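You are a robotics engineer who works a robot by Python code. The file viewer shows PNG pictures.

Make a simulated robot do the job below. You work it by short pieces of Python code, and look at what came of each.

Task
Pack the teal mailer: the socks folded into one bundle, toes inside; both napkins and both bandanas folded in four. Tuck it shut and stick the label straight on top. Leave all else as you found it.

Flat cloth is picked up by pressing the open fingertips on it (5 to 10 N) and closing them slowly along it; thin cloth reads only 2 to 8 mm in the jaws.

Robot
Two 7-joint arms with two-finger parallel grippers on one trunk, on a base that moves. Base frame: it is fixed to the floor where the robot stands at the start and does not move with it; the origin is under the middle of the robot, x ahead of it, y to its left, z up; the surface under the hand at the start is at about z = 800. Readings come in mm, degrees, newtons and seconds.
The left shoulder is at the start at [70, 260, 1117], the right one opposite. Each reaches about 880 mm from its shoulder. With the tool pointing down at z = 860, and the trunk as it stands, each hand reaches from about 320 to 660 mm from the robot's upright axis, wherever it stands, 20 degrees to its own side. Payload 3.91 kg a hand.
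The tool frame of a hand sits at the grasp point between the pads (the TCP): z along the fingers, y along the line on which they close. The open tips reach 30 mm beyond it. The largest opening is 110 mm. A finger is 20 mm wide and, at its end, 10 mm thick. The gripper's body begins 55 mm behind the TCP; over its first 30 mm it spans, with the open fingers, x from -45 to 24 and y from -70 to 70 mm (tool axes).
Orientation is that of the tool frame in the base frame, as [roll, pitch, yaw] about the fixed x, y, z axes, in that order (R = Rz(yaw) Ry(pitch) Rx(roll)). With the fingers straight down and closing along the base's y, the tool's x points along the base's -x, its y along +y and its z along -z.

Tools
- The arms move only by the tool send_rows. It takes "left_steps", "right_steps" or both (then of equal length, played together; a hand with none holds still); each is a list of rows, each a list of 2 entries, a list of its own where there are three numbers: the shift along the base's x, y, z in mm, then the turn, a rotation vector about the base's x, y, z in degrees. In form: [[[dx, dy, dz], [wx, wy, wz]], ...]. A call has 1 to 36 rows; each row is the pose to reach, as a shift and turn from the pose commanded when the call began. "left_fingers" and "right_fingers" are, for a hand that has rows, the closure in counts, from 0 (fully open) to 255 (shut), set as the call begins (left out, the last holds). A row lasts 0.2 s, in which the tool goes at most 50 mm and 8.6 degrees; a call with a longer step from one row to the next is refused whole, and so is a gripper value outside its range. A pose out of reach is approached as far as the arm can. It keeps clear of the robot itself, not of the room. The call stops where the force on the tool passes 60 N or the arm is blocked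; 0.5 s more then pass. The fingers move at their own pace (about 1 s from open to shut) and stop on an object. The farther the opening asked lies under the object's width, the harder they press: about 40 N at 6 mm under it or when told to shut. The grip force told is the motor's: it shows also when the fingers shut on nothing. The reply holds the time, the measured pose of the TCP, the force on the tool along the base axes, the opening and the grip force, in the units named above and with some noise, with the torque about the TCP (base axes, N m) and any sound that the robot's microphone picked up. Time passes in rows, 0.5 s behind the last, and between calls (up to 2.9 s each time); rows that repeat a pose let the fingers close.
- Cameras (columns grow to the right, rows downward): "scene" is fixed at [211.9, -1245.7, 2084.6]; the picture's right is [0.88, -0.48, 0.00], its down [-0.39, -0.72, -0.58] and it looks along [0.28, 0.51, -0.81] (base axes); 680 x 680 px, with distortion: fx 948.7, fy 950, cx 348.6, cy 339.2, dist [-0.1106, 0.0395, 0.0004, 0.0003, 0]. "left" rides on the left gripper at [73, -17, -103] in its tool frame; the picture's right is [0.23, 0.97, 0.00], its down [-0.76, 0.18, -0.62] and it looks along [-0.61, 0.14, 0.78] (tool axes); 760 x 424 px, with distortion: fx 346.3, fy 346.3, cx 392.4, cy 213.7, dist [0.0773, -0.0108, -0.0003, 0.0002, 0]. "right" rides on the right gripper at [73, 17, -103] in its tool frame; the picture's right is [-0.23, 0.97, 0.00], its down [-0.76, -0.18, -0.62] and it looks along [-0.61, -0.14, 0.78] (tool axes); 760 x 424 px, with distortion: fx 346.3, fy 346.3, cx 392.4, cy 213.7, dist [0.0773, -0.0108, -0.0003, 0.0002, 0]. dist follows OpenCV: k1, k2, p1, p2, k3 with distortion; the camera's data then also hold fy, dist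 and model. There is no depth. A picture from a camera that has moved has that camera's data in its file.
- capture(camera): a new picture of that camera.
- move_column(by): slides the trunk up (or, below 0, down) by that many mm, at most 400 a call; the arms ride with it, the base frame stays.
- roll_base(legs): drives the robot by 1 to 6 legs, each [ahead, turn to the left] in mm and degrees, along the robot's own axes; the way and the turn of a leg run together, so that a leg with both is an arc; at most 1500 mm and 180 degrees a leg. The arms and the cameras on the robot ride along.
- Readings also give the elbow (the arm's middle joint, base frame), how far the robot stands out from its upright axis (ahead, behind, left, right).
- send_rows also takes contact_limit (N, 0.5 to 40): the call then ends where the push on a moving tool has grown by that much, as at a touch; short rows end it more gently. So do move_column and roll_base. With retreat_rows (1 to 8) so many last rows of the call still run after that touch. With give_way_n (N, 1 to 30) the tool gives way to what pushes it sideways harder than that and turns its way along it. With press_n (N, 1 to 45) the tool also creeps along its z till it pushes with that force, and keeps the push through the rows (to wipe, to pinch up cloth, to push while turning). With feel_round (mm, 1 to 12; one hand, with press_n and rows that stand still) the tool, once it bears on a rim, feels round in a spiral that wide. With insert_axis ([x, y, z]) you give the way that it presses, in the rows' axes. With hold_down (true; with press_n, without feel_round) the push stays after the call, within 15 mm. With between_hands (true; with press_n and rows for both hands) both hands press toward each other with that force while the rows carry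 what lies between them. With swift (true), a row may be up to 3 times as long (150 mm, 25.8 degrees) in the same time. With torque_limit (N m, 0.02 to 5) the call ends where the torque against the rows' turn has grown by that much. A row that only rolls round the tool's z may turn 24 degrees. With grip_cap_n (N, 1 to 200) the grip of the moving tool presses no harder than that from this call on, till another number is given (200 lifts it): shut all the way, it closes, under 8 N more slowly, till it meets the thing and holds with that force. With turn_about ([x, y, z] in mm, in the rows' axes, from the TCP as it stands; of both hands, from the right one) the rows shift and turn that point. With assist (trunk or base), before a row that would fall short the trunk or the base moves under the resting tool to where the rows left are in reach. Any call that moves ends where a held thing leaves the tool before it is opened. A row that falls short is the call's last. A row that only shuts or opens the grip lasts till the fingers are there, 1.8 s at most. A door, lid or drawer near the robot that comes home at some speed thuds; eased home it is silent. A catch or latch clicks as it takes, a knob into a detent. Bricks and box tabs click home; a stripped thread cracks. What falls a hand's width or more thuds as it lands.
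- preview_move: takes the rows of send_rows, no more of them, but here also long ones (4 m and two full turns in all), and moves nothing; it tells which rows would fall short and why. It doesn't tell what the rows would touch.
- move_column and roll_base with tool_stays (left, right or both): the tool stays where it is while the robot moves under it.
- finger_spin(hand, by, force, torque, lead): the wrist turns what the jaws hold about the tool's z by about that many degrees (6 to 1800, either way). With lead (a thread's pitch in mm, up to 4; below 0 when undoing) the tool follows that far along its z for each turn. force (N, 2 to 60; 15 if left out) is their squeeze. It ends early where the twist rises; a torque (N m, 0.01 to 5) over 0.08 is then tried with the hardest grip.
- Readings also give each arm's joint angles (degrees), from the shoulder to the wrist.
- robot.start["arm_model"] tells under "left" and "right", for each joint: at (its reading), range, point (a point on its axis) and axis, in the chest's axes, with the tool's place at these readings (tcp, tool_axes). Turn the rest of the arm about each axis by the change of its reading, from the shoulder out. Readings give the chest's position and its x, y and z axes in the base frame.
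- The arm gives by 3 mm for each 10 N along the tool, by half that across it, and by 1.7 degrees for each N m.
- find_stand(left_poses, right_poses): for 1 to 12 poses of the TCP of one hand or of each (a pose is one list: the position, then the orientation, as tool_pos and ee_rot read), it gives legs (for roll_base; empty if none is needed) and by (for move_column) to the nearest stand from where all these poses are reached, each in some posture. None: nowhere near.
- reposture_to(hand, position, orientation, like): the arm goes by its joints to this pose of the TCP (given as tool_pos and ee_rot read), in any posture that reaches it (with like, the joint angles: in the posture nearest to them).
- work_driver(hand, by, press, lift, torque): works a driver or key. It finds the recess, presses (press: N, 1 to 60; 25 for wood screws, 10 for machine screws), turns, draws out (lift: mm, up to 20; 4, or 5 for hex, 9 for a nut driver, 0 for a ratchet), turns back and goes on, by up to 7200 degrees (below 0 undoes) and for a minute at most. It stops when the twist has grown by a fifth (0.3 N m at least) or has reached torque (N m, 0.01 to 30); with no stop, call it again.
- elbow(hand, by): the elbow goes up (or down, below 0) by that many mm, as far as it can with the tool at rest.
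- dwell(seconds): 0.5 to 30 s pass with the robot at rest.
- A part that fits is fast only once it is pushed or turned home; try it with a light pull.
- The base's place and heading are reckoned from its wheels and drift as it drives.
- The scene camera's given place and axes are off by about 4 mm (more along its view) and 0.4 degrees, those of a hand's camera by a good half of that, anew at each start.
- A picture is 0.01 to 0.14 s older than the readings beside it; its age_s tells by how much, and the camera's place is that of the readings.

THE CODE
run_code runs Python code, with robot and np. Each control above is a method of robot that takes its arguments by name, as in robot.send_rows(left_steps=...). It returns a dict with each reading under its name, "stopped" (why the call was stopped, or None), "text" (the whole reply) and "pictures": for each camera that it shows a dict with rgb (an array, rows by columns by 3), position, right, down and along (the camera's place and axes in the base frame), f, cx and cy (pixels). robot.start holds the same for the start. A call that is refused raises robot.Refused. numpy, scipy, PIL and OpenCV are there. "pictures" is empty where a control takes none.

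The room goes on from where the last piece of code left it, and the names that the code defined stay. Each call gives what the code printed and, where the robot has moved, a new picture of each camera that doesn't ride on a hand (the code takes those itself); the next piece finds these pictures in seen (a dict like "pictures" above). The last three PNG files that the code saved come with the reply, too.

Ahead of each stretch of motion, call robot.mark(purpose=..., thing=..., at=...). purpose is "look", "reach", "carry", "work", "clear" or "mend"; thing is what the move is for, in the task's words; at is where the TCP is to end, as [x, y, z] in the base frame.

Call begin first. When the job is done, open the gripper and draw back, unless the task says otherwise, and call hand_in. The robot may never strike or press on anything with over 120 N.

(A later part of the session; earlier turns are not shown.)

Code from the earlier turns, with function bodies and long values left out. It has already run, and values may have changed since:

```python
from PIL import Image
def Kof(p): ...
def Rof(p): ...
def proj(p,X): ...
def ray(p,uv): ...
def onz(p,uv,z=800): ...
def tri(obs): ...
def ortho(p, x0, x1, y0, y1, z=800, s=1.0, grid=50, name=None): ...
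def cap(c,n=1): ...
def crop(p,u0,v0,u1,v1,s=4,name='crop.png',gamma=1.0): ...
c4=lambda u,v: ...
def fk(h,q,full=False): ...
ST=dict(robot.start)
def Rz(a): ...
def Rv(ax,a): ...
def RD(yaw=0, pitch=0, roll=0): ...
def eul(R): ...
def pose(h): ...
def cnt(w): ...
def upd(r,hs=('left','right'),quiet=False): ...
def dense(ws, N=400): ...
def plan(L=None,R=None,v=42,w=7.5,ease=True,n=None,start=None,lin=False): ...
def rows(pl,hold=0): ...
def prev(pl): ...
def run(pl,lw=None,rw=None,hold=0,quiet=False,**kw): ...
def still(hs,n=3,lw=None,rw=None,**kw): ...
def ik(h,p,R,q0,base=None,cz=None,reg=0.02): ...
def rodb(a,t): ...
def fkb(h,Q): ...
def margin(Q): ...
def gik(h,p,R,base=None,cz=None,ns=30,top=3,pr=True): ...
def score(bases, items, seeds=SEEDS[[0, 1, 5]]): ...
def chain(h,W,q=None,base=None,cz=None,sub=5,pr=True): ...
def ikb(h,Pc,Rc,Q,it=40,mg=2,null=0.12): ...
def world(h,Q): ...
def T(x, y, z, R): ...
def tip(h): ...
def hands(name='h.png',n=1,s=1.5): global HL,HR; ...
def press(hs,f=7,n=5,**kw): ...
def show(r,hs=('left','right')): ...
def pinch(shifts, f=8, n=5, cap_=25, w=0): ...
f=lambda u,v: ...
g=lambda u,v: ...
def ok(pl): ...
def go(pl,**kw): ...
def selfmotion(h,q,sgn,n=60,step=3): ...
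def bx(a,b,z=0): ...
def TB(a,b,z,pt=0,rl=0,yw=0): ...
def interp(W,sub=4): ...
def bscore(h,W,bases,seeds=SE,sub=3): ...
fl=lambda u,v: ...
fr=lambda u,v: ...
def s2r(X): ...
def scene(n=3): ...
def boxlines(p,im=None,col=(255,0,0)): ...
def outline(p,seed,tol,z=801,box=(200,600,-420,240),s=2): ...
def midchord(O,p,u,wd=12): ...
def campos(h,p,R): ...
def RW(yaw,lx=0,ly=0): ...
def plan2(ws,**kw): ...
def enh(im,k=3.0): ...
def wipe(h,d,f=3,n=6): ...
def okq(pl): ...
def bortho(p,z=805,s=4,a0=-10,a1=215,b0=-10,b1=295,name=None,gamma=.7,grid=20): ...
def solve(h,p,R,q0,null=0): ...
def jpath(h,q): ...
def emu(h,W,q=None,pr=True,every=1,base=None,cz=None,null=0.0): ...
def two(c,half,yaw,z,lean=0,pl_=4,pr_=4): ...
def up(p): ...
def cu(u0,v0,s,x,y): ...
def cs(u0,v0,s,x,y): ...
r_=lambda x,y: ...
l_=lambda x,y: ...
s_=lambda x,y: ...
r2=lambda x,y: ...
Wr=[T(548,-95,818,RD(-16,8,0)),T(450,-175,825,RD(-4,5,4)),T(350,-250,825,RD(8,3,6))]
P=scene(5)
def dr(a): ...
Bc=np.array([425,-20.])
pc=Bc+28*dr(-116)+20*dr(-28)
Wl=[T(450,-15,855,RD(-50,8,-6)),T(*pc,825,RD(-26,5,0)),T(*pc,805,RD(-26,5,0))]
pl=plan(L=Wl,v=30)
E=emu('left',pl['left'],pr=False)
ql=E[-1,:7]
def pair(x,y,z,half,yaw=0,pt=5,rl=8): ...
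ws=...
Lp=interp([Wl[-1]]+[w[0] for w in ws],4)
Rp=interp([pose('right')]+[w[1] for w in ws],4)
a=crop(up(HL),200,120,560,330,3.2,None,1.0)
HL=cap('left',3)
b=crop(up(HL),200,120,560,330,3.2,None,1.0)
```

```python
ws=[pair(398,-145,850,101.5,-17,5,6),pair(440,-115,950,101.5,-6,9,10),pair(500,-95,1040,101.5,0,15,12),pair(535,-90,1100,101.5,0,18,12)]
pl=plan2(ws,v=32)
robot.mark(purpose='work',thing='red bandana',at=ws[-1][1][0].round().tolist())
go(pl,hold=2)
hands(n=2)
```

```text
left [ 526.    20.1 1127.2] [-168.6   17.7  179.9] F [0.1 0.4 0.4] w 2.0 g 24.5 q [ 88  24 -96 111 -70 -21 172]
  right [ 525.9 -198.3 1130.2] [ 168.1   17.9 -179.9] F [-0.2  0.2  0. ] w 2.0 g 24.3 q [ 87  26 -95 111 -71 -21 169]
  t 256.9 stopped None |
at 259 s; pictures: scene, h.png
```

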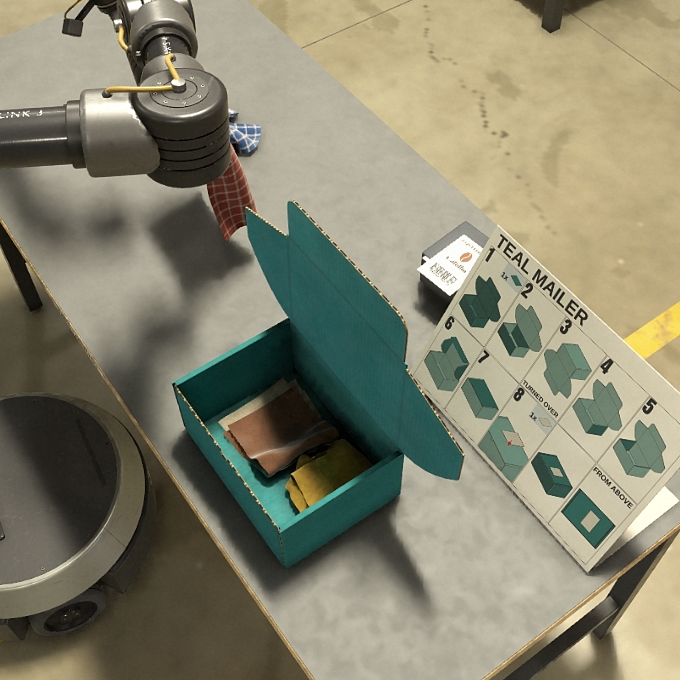

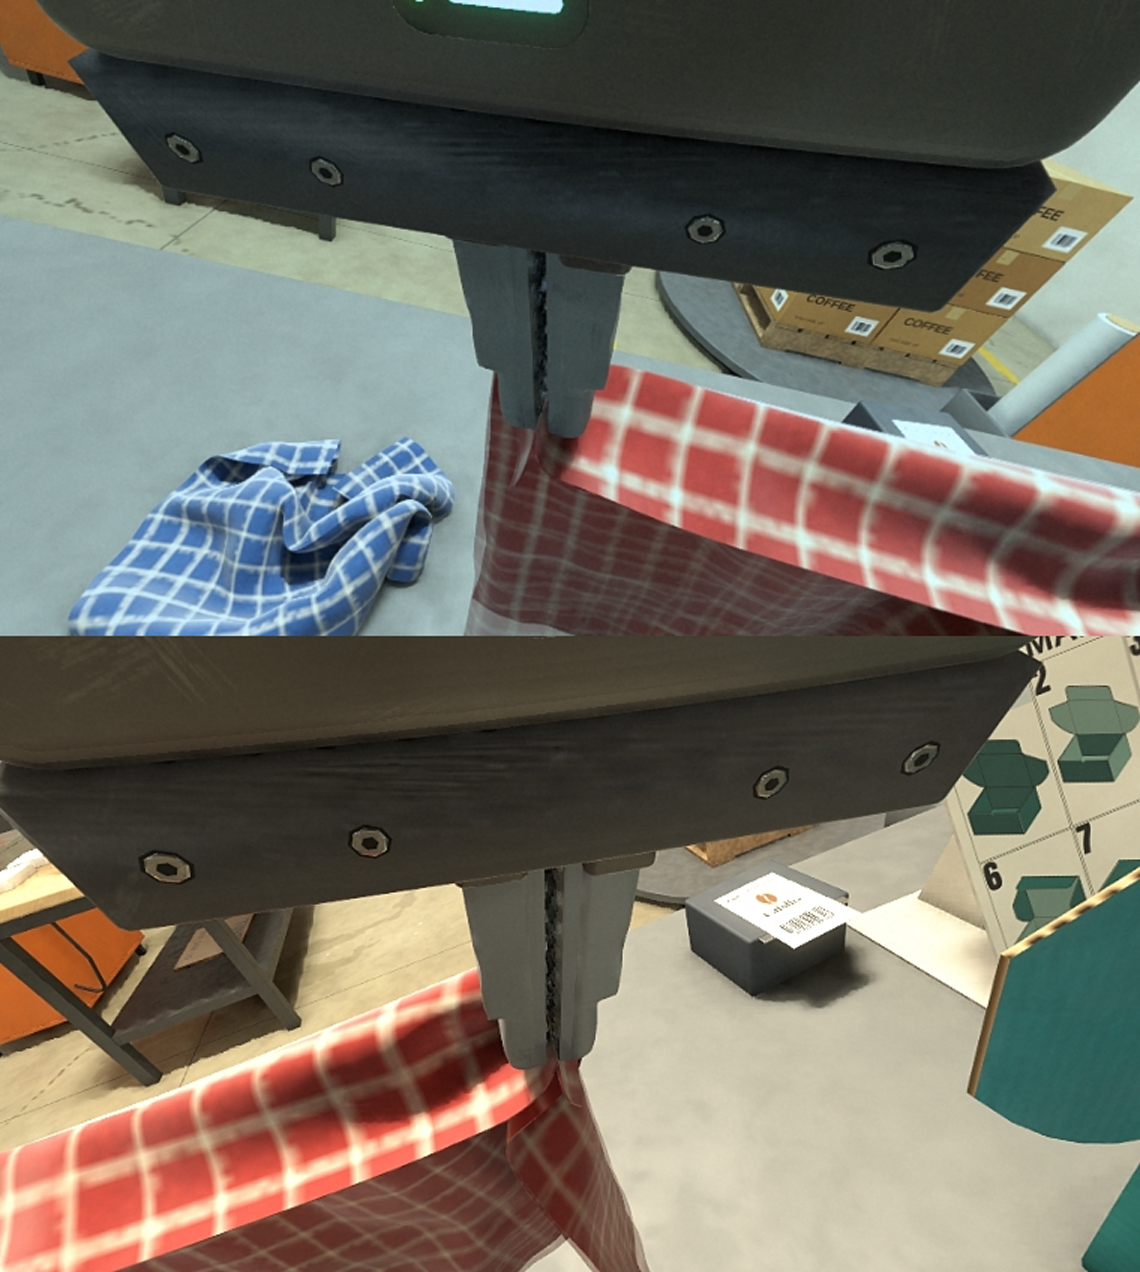

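```python
HL_blue=cap('left',6); HR_lab=cap('right',6); HL=HL_blue; HR=HR_lab
P=scene(5); a=crop(P,180,120,290,260,6,None,.7)
b=crop(up(HR),280,240,490,424,4.565,None,.6)
Image.fromarray(np.hstack([a,b[:840]]) if b.shape[0]>=840 else np.hstack([a[:b.shape[0]],b])).save('a.png')
print(onz(HR,[fr(565,1240),fr(648,1270),fr(520,1270)],820))
print(onz(P,[[228,239]],820),onz(P,[[228,239]],840))
```

```text
[[ 623.8 -141.1  820. ]
 [ 590.  -192.9  820. ]
 [ 613.7 -105.6  820. ]]
[[ 552.5 -146.3  820. ]] [[ 547.2 -163.6  840. ]]
at 260 s; pictures: a.png
```

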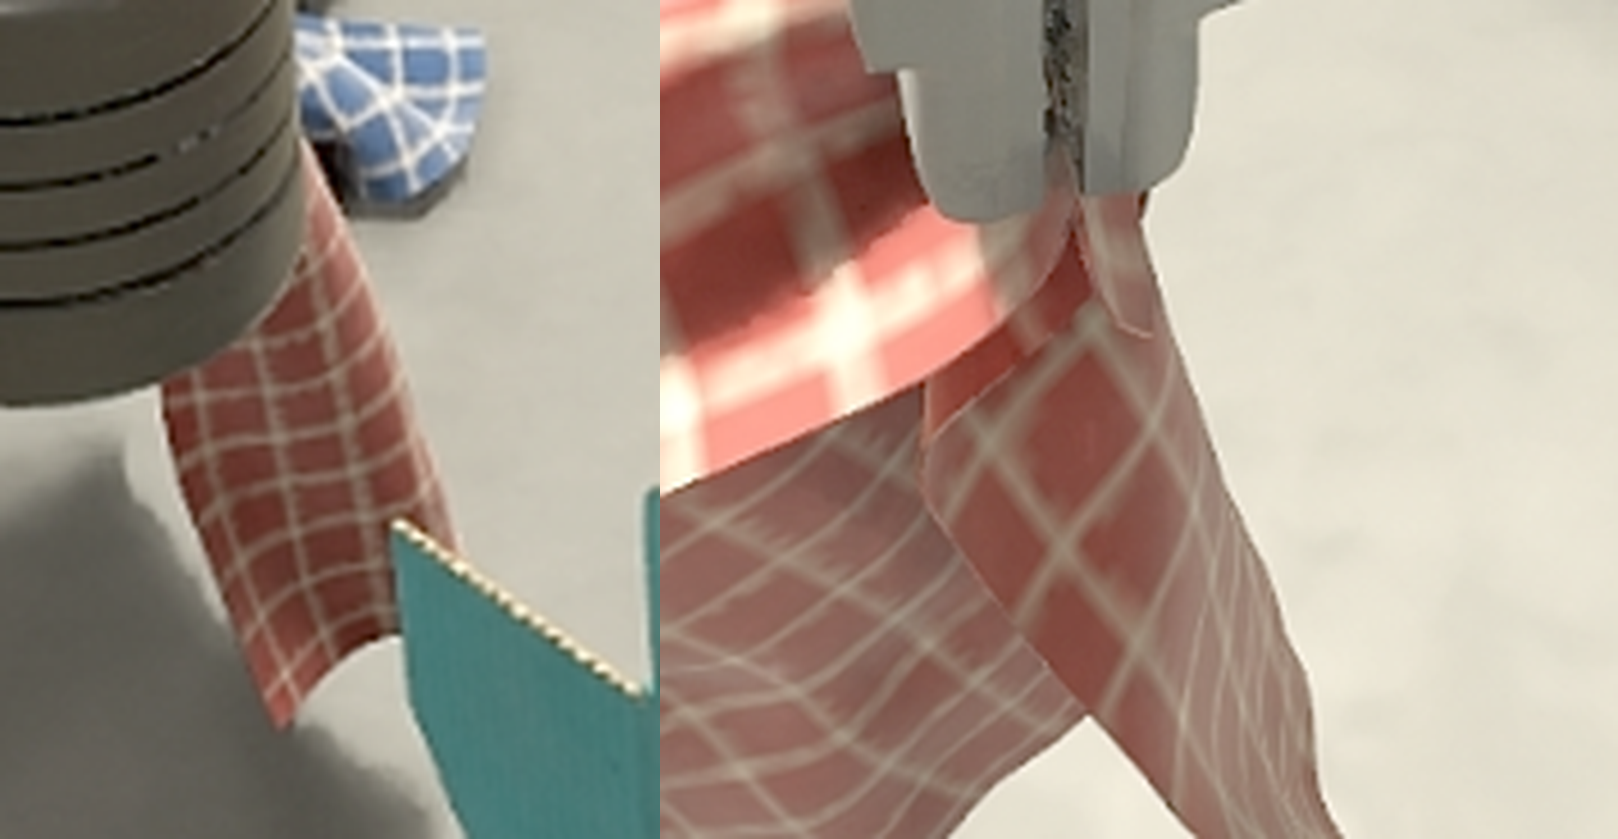

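```python
def pair(x,y,z,half,yaw=0,pt=5,rl=8,toe=0):
    v=dr(yaw+90); return T(x+v[0]*half,y+v[1]*half,z,RD(yaw+toe,pt,-rl)),T(x-v[0]*half,y-v[1]*half,z,RD(yaw-toe,pt,rl))
for x,z,pt,rl,toe in ((535,1085,-15,12,0),(530,1085,-25,12,0),(520,1085,-35,15,0),(530,1085,-25,20,-10),(500,1085,-40,20,-10)):
    pl=plan2([pair(x,-100,z,101.5,0,pt,rl,toe)]); E=emu('right',pl['right'],pr=False);F=emu('left',pl['left'],pr=False); print(x,pt,E[-1].round(),F[-1,:8].round(),okq(pl))
```

```text
535 -15 [  88.   17.  -97.   75.  -80.   19.  149.    0.  438. -426. 1406.] [ 88.  14. -98.  74. -78.  19. 153.   0.] OK
530 -25 [  89.   10. -106.   60.  -83.   34.  140.    0.  446. -381. 1412.] [  88.    7. -103.   58.  -84.   33.  143.    0.] OK
520 -35 [  91.    2. -124.   47.  -83.   58.  131.    0.  448. -334. 1412.] [  90.    0. -120.   46.  -83.   56.  134.    0.] OK
530 -25 [  89.   10. -107.   56.  -84.   39.  128.    0.  446. -380. 1407.] [  88.    8. -106.   56.  -82.   38.  132.    0.] OK
500 -40 [  91.   -4. -142.   45.  -80.   77.  121.    0.  446. -298. 1410.] [  91.   -6. -138.   43.  -80.   76.  124.    0.] OK
at 260 s; pictures: scene
```

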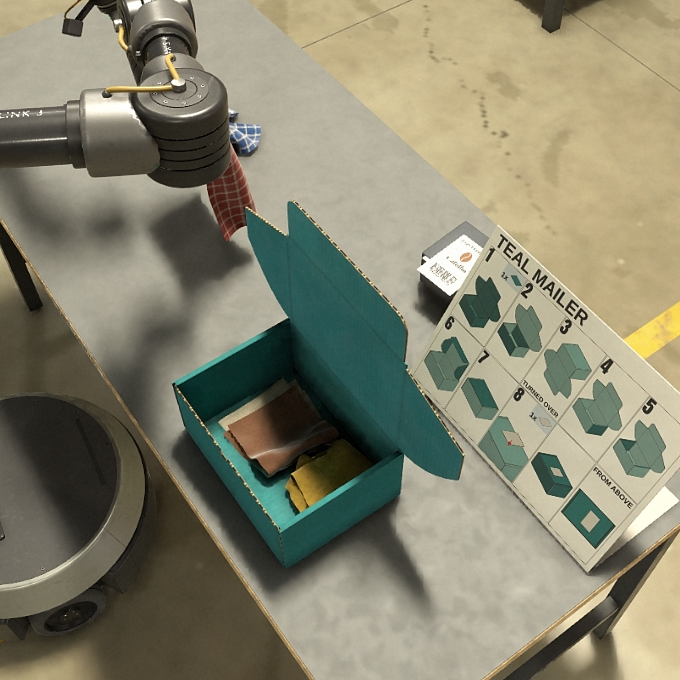

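```python
w=pair(530,-100,1102,102,0,-30,12,-8)
pl=plan2([w],w=7)
robot.mark(purpose='work',thing='red bandana',at=w[1][0].round().tolist())
go(pl,hold=2)
hands(n=2)
```

```text
left [ 546.1    6.3 1133.1] [-168.   -29.8  171.9] F [ 0.3 -0.7  0.5] w 2.0 g 23.6 q [  96   -3 -130   53  -74   59  137]
  right [ 545.9 -206.  1132.9] [ 168.1  -30.4 -171.8] F [-0.3  0.4  0.4] w 2.0 g 24.0 q [  97   -1 -133   54  -74   60  133]
  t 262.3 stopped None |
at 263 s; pictures: scene, h.png
```

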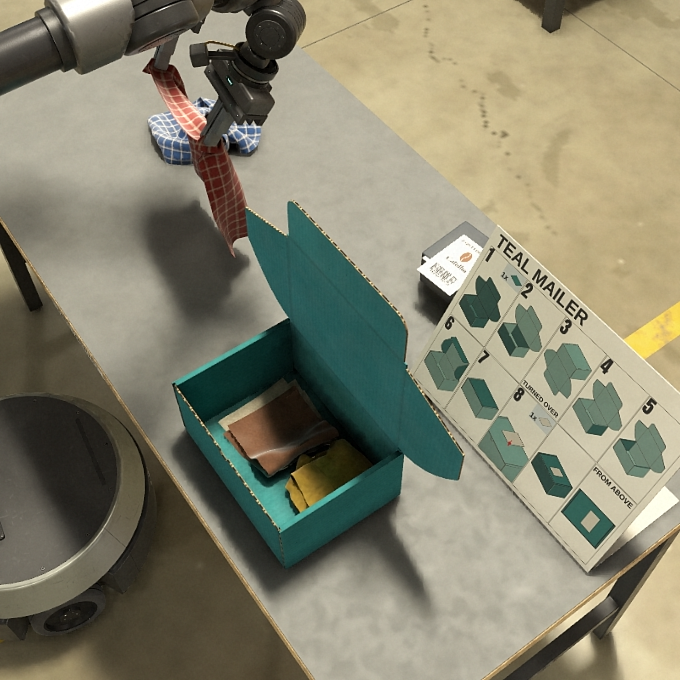

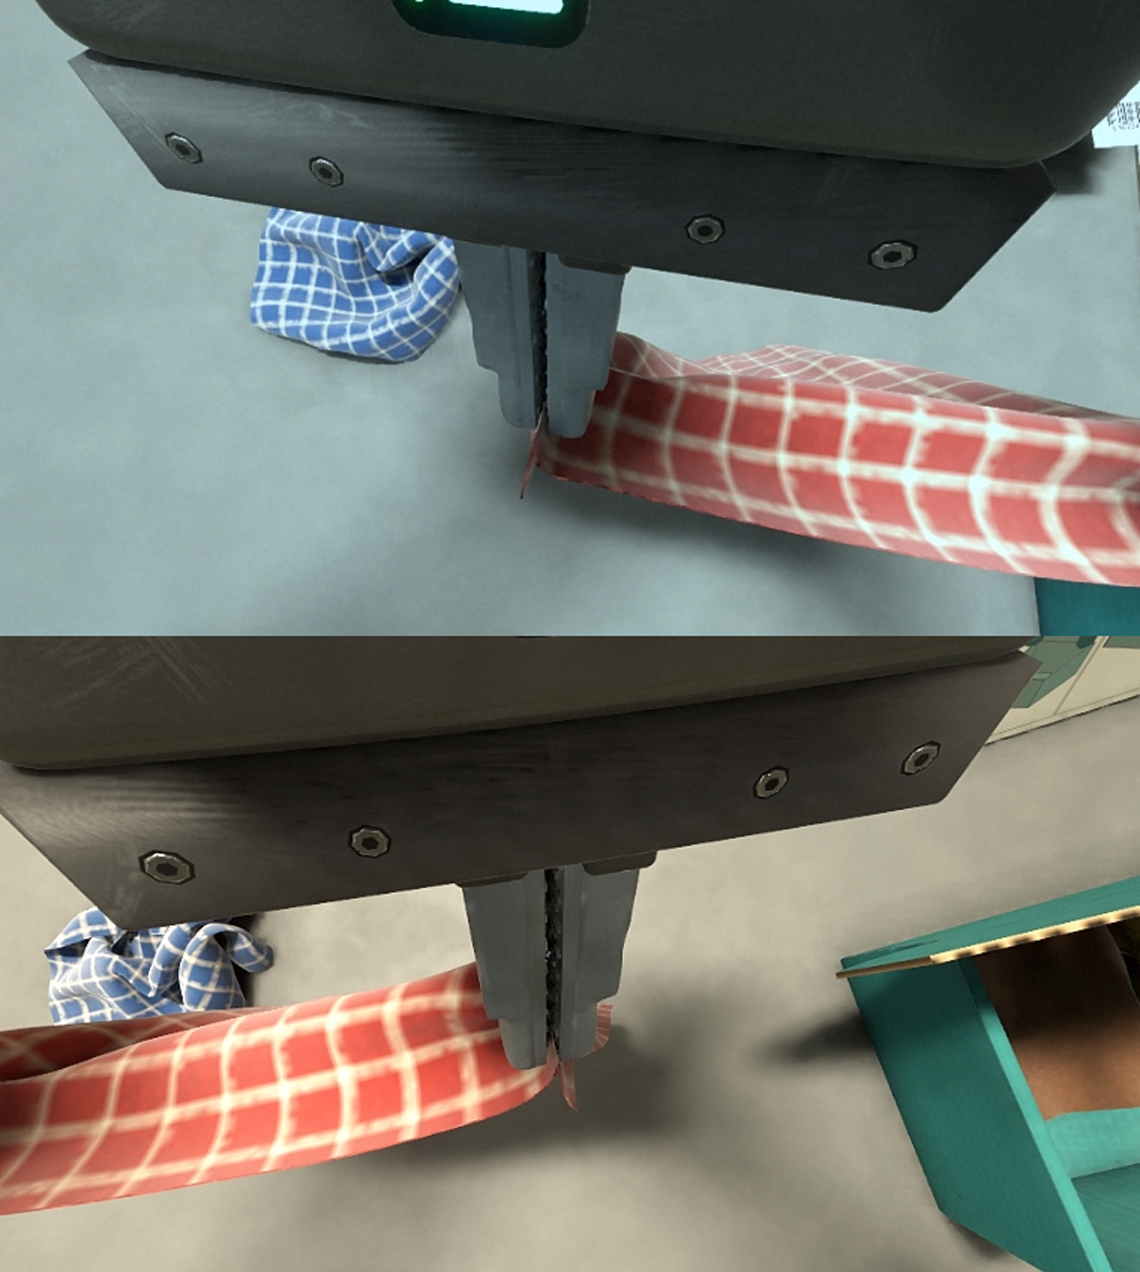

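```python
HL_blue2=cap('left',5);HR=cap('right',5);HL=HL_blue2
P=scene(5); a=crop(P,140,50,290,270,4.5,None,.7)
b=crop(up(HR),350,200,450,320,8.25,None,.7)
Image.fromarray(np.hstack([a,b])).save('a.png')
print(tri([(P,np.array([233.,255.])),(HR,fr(607,1040))]))
```

```text
(array([ 519.8, -231.3,  880.8]), [array([-6.4,  0.5]), array([-1.8,  9.9])])
at 263 s; pictures: a.png
```

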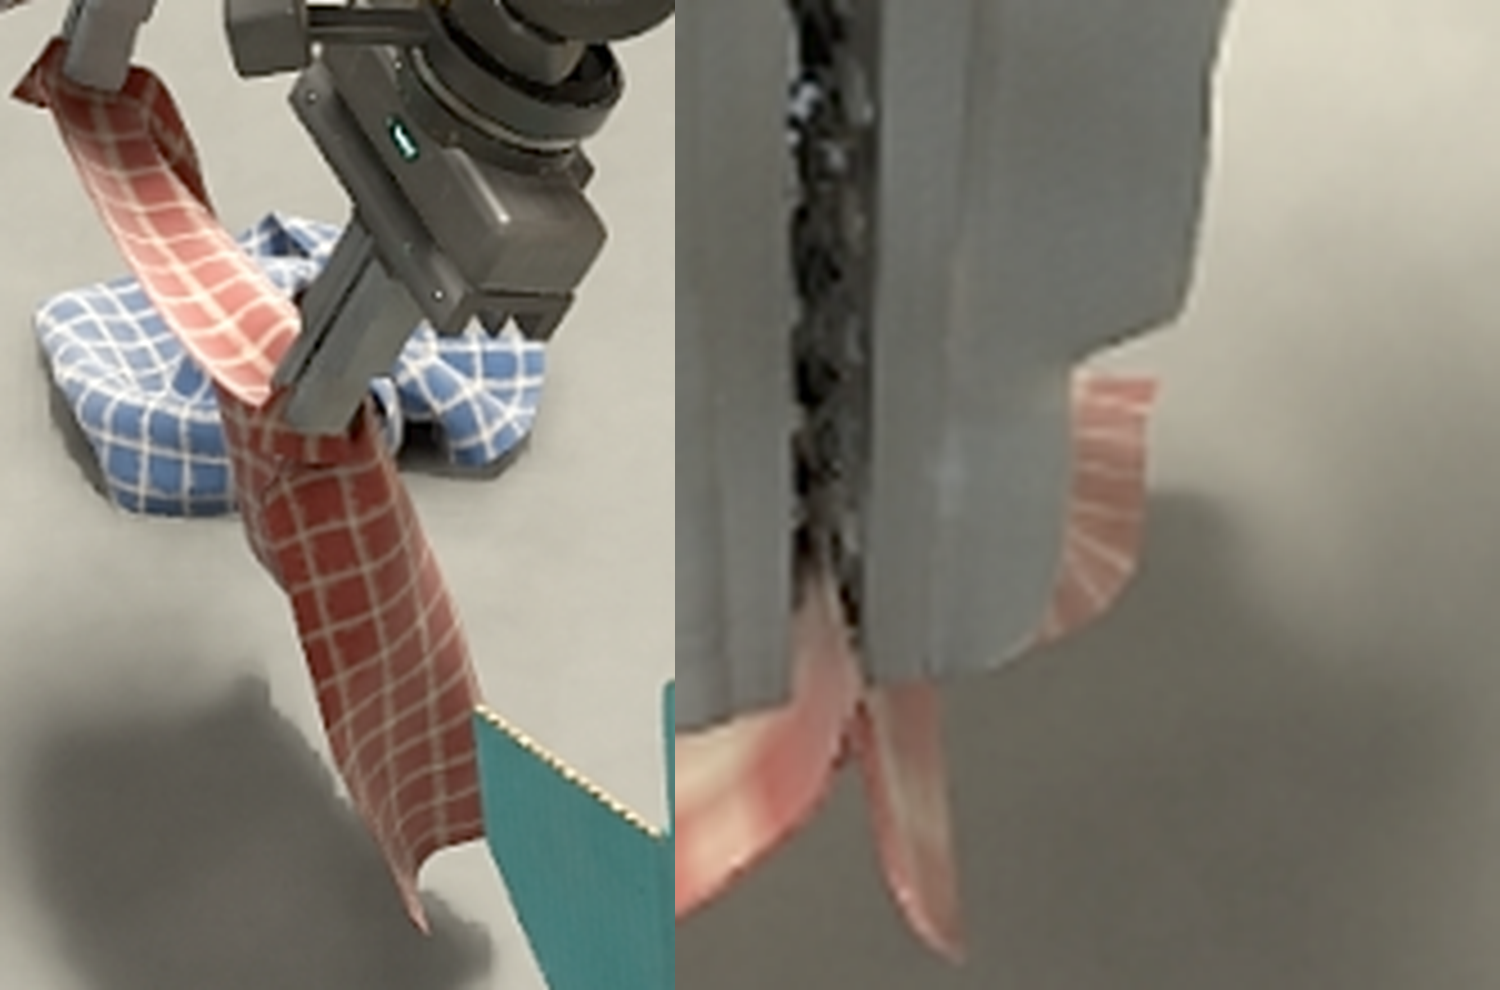

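```python
print(tri([(P,cs(140,50,4.5,428,935)),(HR,cu(350,200,8.25,1158-675,380))]))
ws=[pair(518,-98,1072,102,0,-29,12,-8),pair(485,-90,1030,102,0,-25,12,-7),pair(430,-84,965,102,0,-17,11,-5),pair(360,-84,880,102,0,-7,8,-2),pair(312,-85,830,102,0,-1,3,0),pair(296,-85,806,102,0,2,0,0)]
pl=plan2(ws,v=26)
emu('right',pl['right'],every=3); emu('left',pl['left'],every=4); print(okq(pl))
```

```text
(array([ 532.8, -235.8,  873.8]), [array([ 0.6, -0. ]), array([ 0.1, -0.9])])
1 [  96    0 -131   54  -73   57  134    0  448 -323 1443]
4 [  88   10 -116   72  -69   34  147    0  445 -386 1402]
7 [  82   16 -112   88  -62   14  158    0  434 -423 1362]
10 [  75   18 -114   98  -57   -3  164    0  421 -436 1320]
13 [  68   17 -118  102  -53  -21  169    0  405 -428 1273]
16 [  54   14 -113  100  -61  -40  171    0  363 -411 1196]
17 [  52   14 -113   99  -62  -43  172    0  355 -406 1185]
1 [  95   -2 -128   54  -73   56  137    0  452  140 1440]
5 [  86   13 -113   79  -67   26  153    0  448  232 1386]
9 [  77   19 -113   96  -58    2  164    0  431  269 1332]
13 [  68   17 -118  103  -53  -22  170    0  411  261 1271]
17 [  49   14 -109   98  -65  -45  172    0  352  240 1174]
OK
at 263 s; pictures: scene
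```

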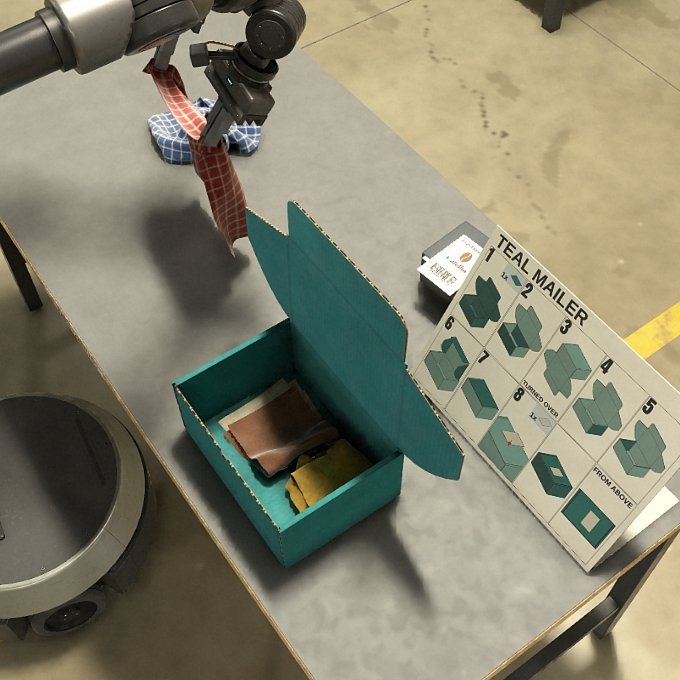

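```python
ws=[pair(545,-103,1050,102,0,-27,12,-8),pair(505,-97,1008,102,0,-25,12,-7),pair(440,-90,948,102,0,-17,11,-5),pair(365,-88,876,102,0,-7,8,-3),pair(306,-88,822,102,0,-1,3,-2),pair(294,-88,805,102,0,2,0,-2)]
pl=plan2(ws,v=24)
robot.mark(purpose='work',thing='red bandana',at=ws[-1][1][0].round().tolist())
go(pl)
hands(n=2)
P=scene(5); a=ortho(P,240,640,-320,140,z=803,s=2.4,name='o.png')
```

```text
left [292.5  13.5 835.2] [-179.6    2.   177.9] F [ 0.1 -0.3  0.2] w 2.0 g 24.5 q [  50   13 -111   98  -63  -44  170]
  right [ 293.1 -190.6  835.5] [ 179.8    2.3 -178. ] F [-0.2 -0.4  0.7] w 2.0 g 24.3 q [  51   15 -112   99  -62  -44  168]
  t 266.8 stopped None |
at 267 s; pictures: scene, h.png, o.png
```

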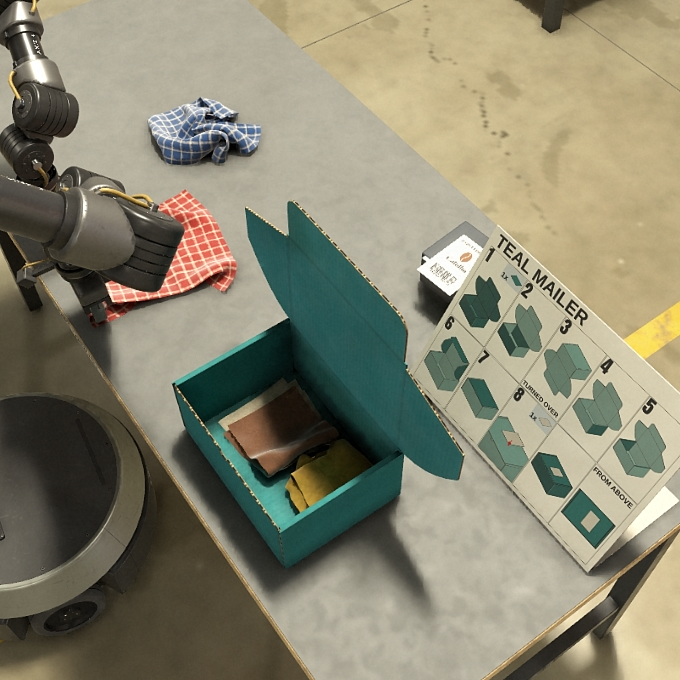

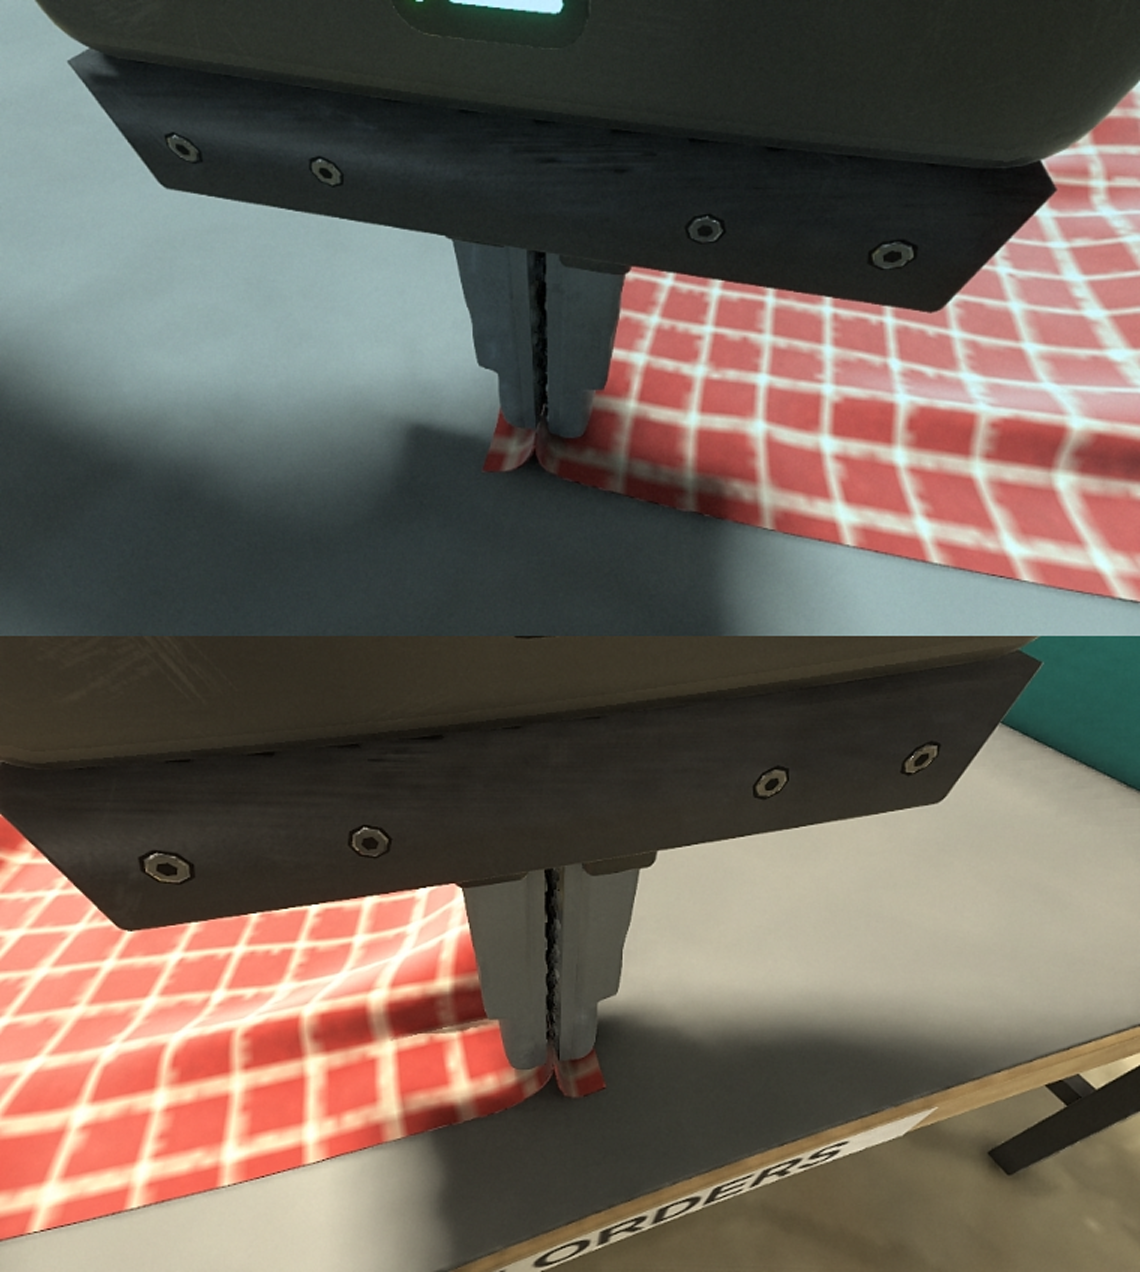

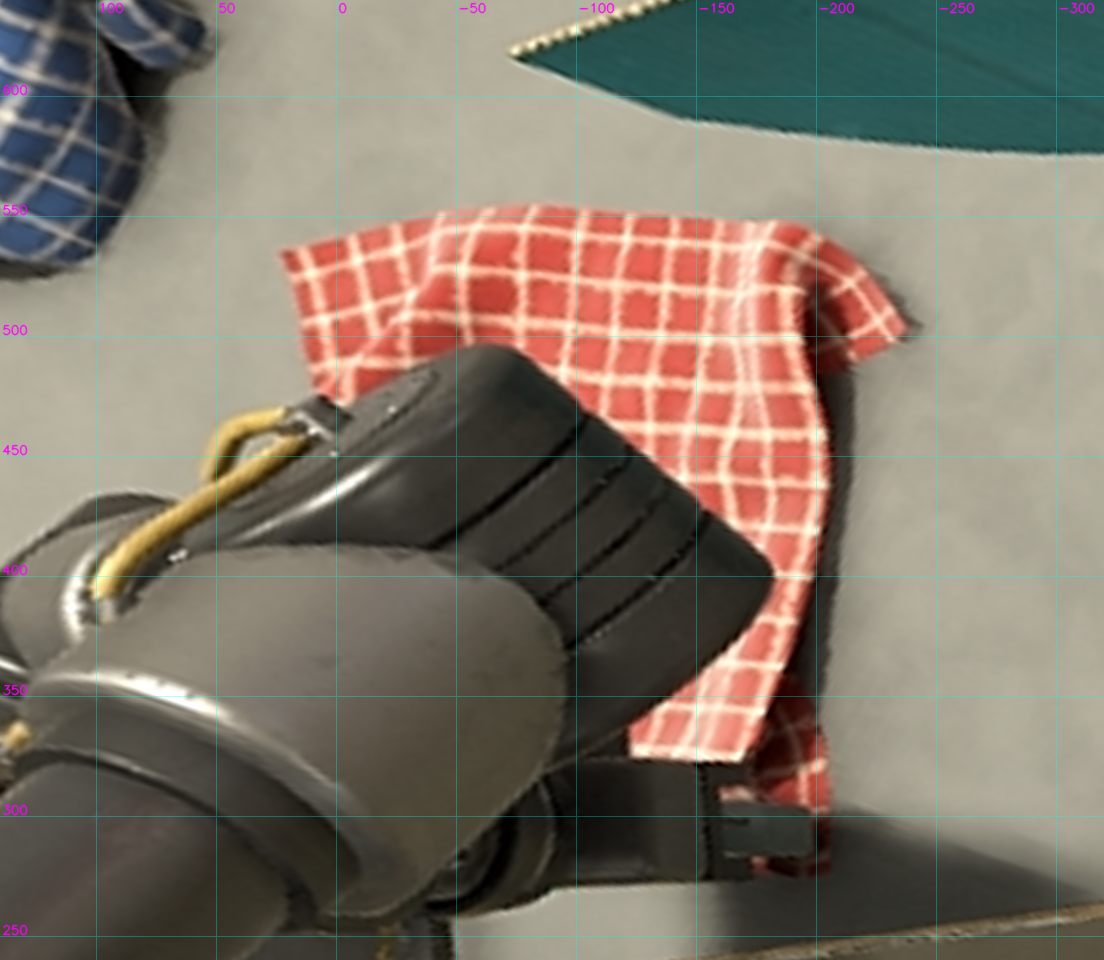

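```python
robot.mark(purpose='work',thing='red bandana',at=[294,-212,832])
press(('left','right'),4,3)
a=dict(left_steps=[[[0,7,0],[0,0,0]],[[0,14,0],[0,0,0]],[[0,14,0],[0,0,0]]],right_steps=[[[0,-11,0],[0,0,0]],[[0,-22,0],[0,0,0]],[[0,-22,0],[0,0,0]]],left_fingers=cnt(32),right_fingers=cnt(46))
upd(robot.send_rows(**a,press_n=4,insert_axis=[0,0,-1],grip_cap_n=200))
hands(n=2)
P=scene(5); a=ortho(P,240,640,-320,140,z=803,s=2.4,name='o.png')
```

```text
left [292.7  13.7 832.9] [-179.9    2.3  178. ] F [ 0.3 -0.1  2.3] w 2.0 g 24.1 q [  50   13 -111   98  -63  -45  170]
  right [ 292.7 -190.1  833.6] [ 179.8    2.4 -178. ] F [0.6 0.3 3.6] w 2.0 g 24.0 q [  51   15 -112   99  -62  -45  168]
  t 267.7 stopped None | 
   tips [array([293.9,  13.6, 802.5]), array([ 294. , -190. ,  803.2])]
  left [292.4  27.2 831.8] [-179.9    2.2  177.9] F [ 0.1 -0.4  0.7] w 32.0 g 0.1 q [  50   15 -111   99  -62  -45  169]
  right [ 292.7 -212.5  832. ] [ 179.8    2.5 -178. ] F [-0.1 -0.3  0.2] w 45.9 g 0.1 q [  51   18 -112  101  -60  -45  165]
  t 268.9 stopped None |
at 269 s; pictures: scene, h.png, o.png
```

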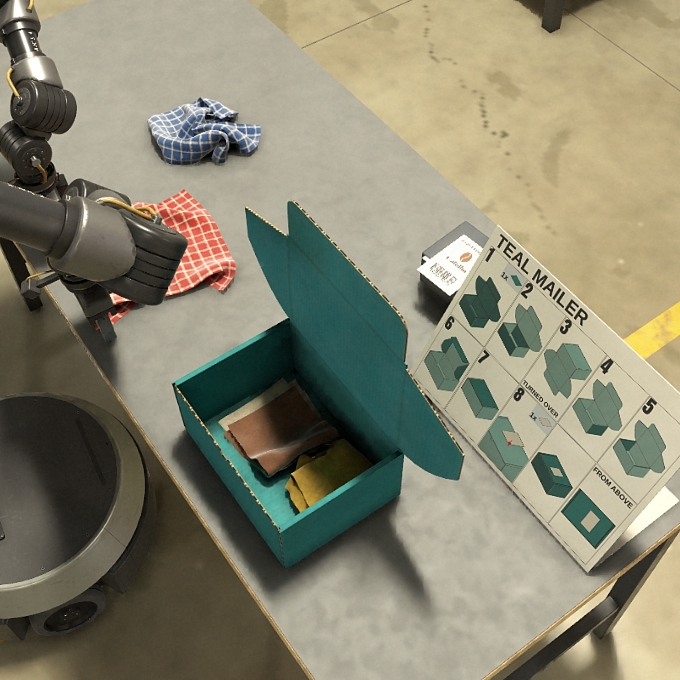

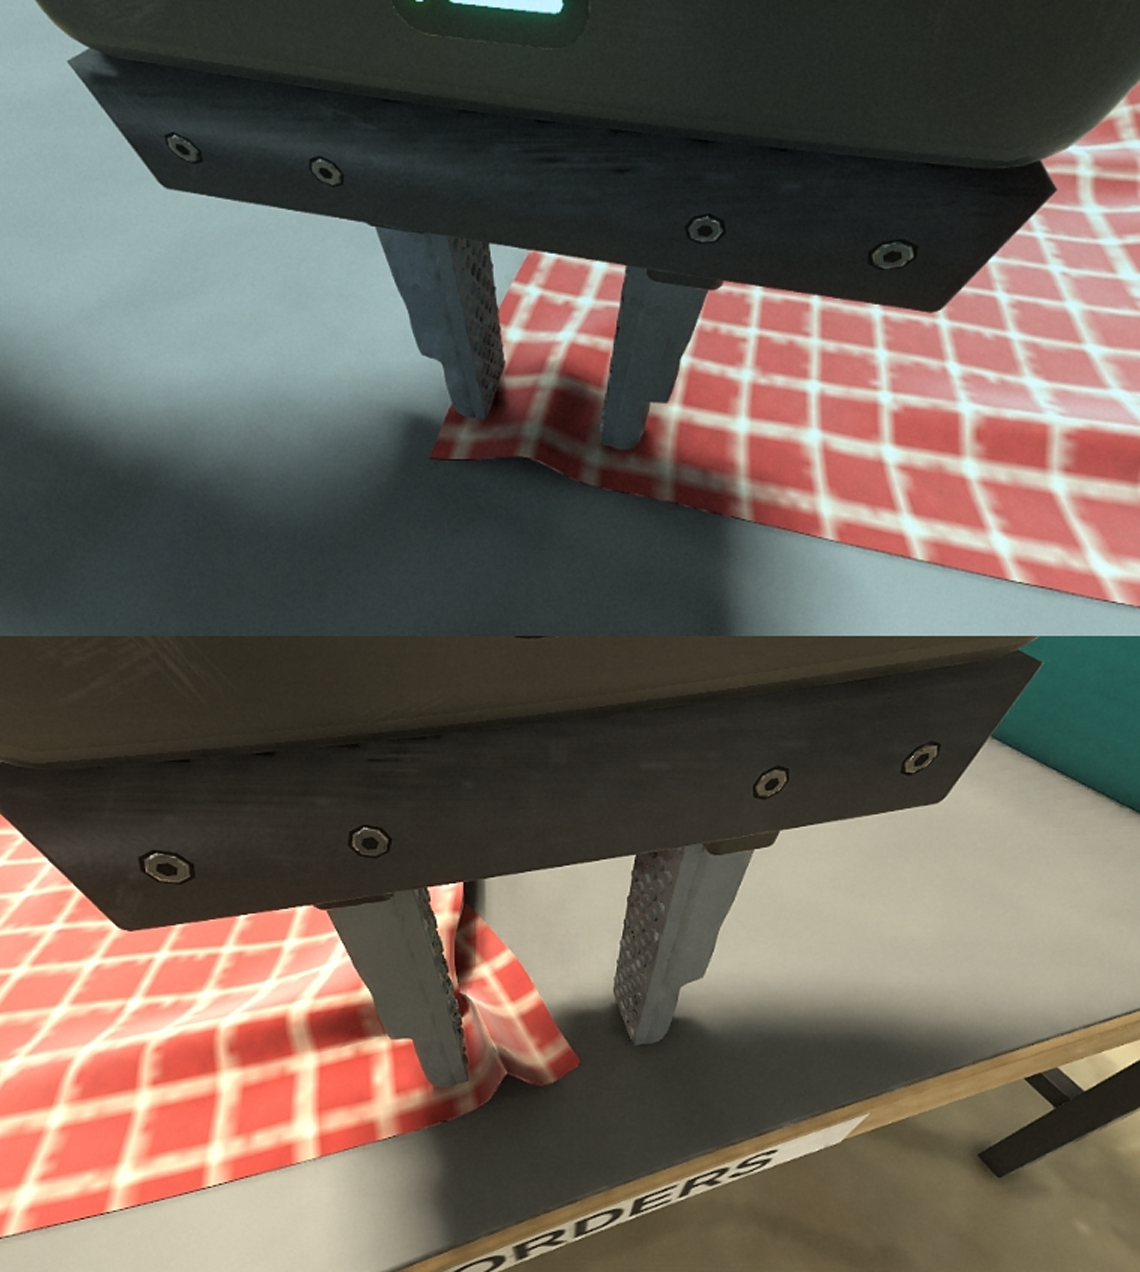

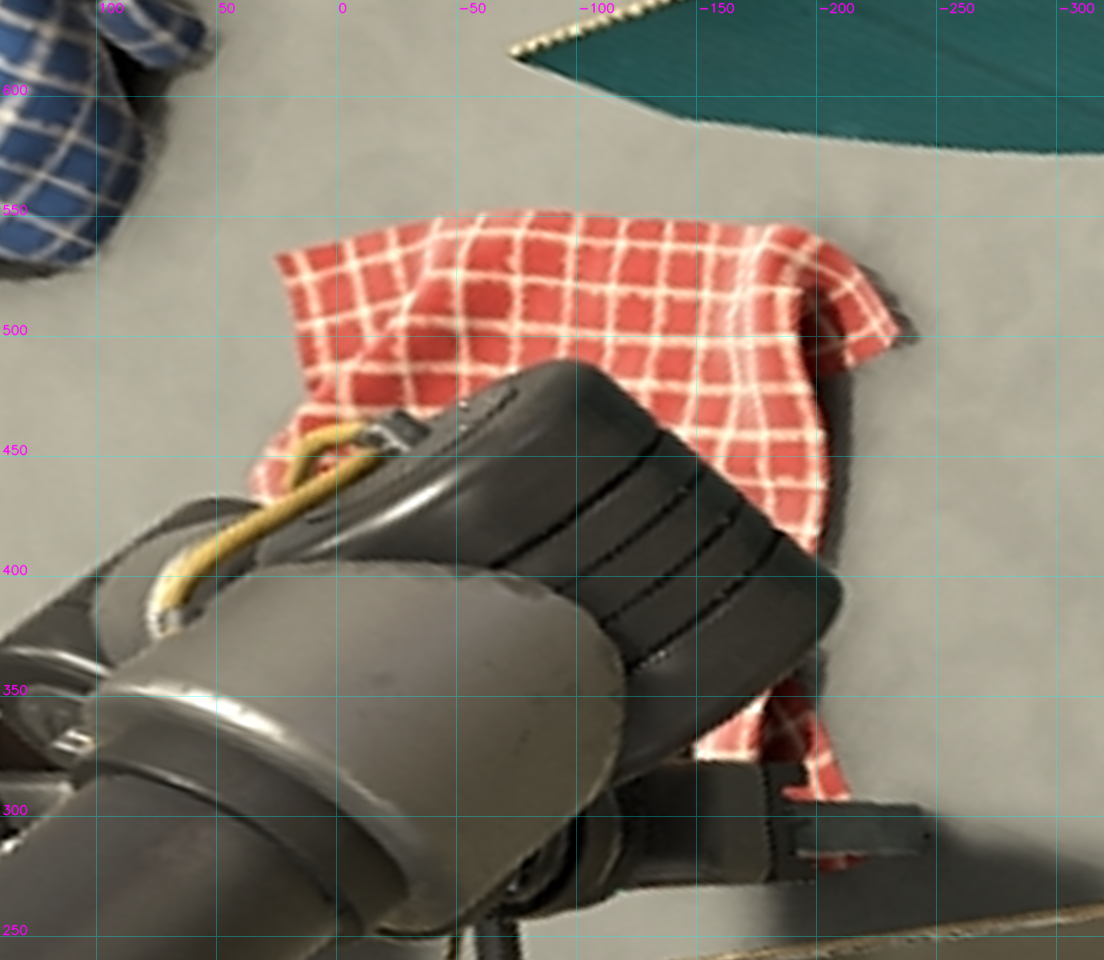

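```python
Wl=[T(296,28,832,RD(-6,3,0)),T(350,35,852,RW(-45,3,-8)),T(405,45,858,RD(-88,14,0))]
Wr=[T(296,-213,832,RD(6,3,0)),T(365,-232,855,RW(40,4,10)),T(440,-245,860,RD(76,18,0))]
pl=plan(L=Wl,R=Wr,v=35,w=8)
emu('right',pl['right'],every=4); emu('left',pl['left'],every=4)
robot.mark(purpose='reach',thing='red bandana',at=[500,-220,832])
go(pl)
hands(n=3)
P=scene(5); a=ortho(P,240,600,-300,100,z=803,s=2);b=ortho(HR,240,600,-300,100,z=803,s=2);c=ortho(HL,240,600,-300,100,z=803,s=2)
Image.fromarray(np.vstack([np.hstack([c,b]),np.hstack([a,a*0])])).save('o.png')
```

```text
1 [  52   18 -112  104  -64  -45  168    0  352 -435 1191]
5 [  59   26 -113  109  -53  -39  133    0  364 -485 1235]
9 [  64   31 -115  103  -41  -28   95    0  366 -515 1265]
13 [  67   32 -117   96  -34  -17   69    0  372 -520 1283]
1 [  52   15 -111  103  -66  -45  172    0  360  248 1185]
5 [  59   20 -113  107  -58  -41  138    0  380  281 1225]
9 [  64   24 -116  104  -46  -31   98    0  389  307 1256]
13 [  68   26 -119   99  -40  -21   68    0  397  314 1278]
  left [405.3  53.  889.7] [-180.    14.    92.1] F [0.  0.  0.3] w 32.0 g 0.1 q [  65   27 -115   99  -43  -22   66]
  right [ 437.6 -254.2  892. ] [-179.9   17.8 -103.8] F [0.  0.3 0.2] w 45.9 g 0.1 q [  67   32 -117   97  -34  -18   68]
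  t 272.0 stopped None |
at 272 s; pictures: scene, h.png, o.png
```

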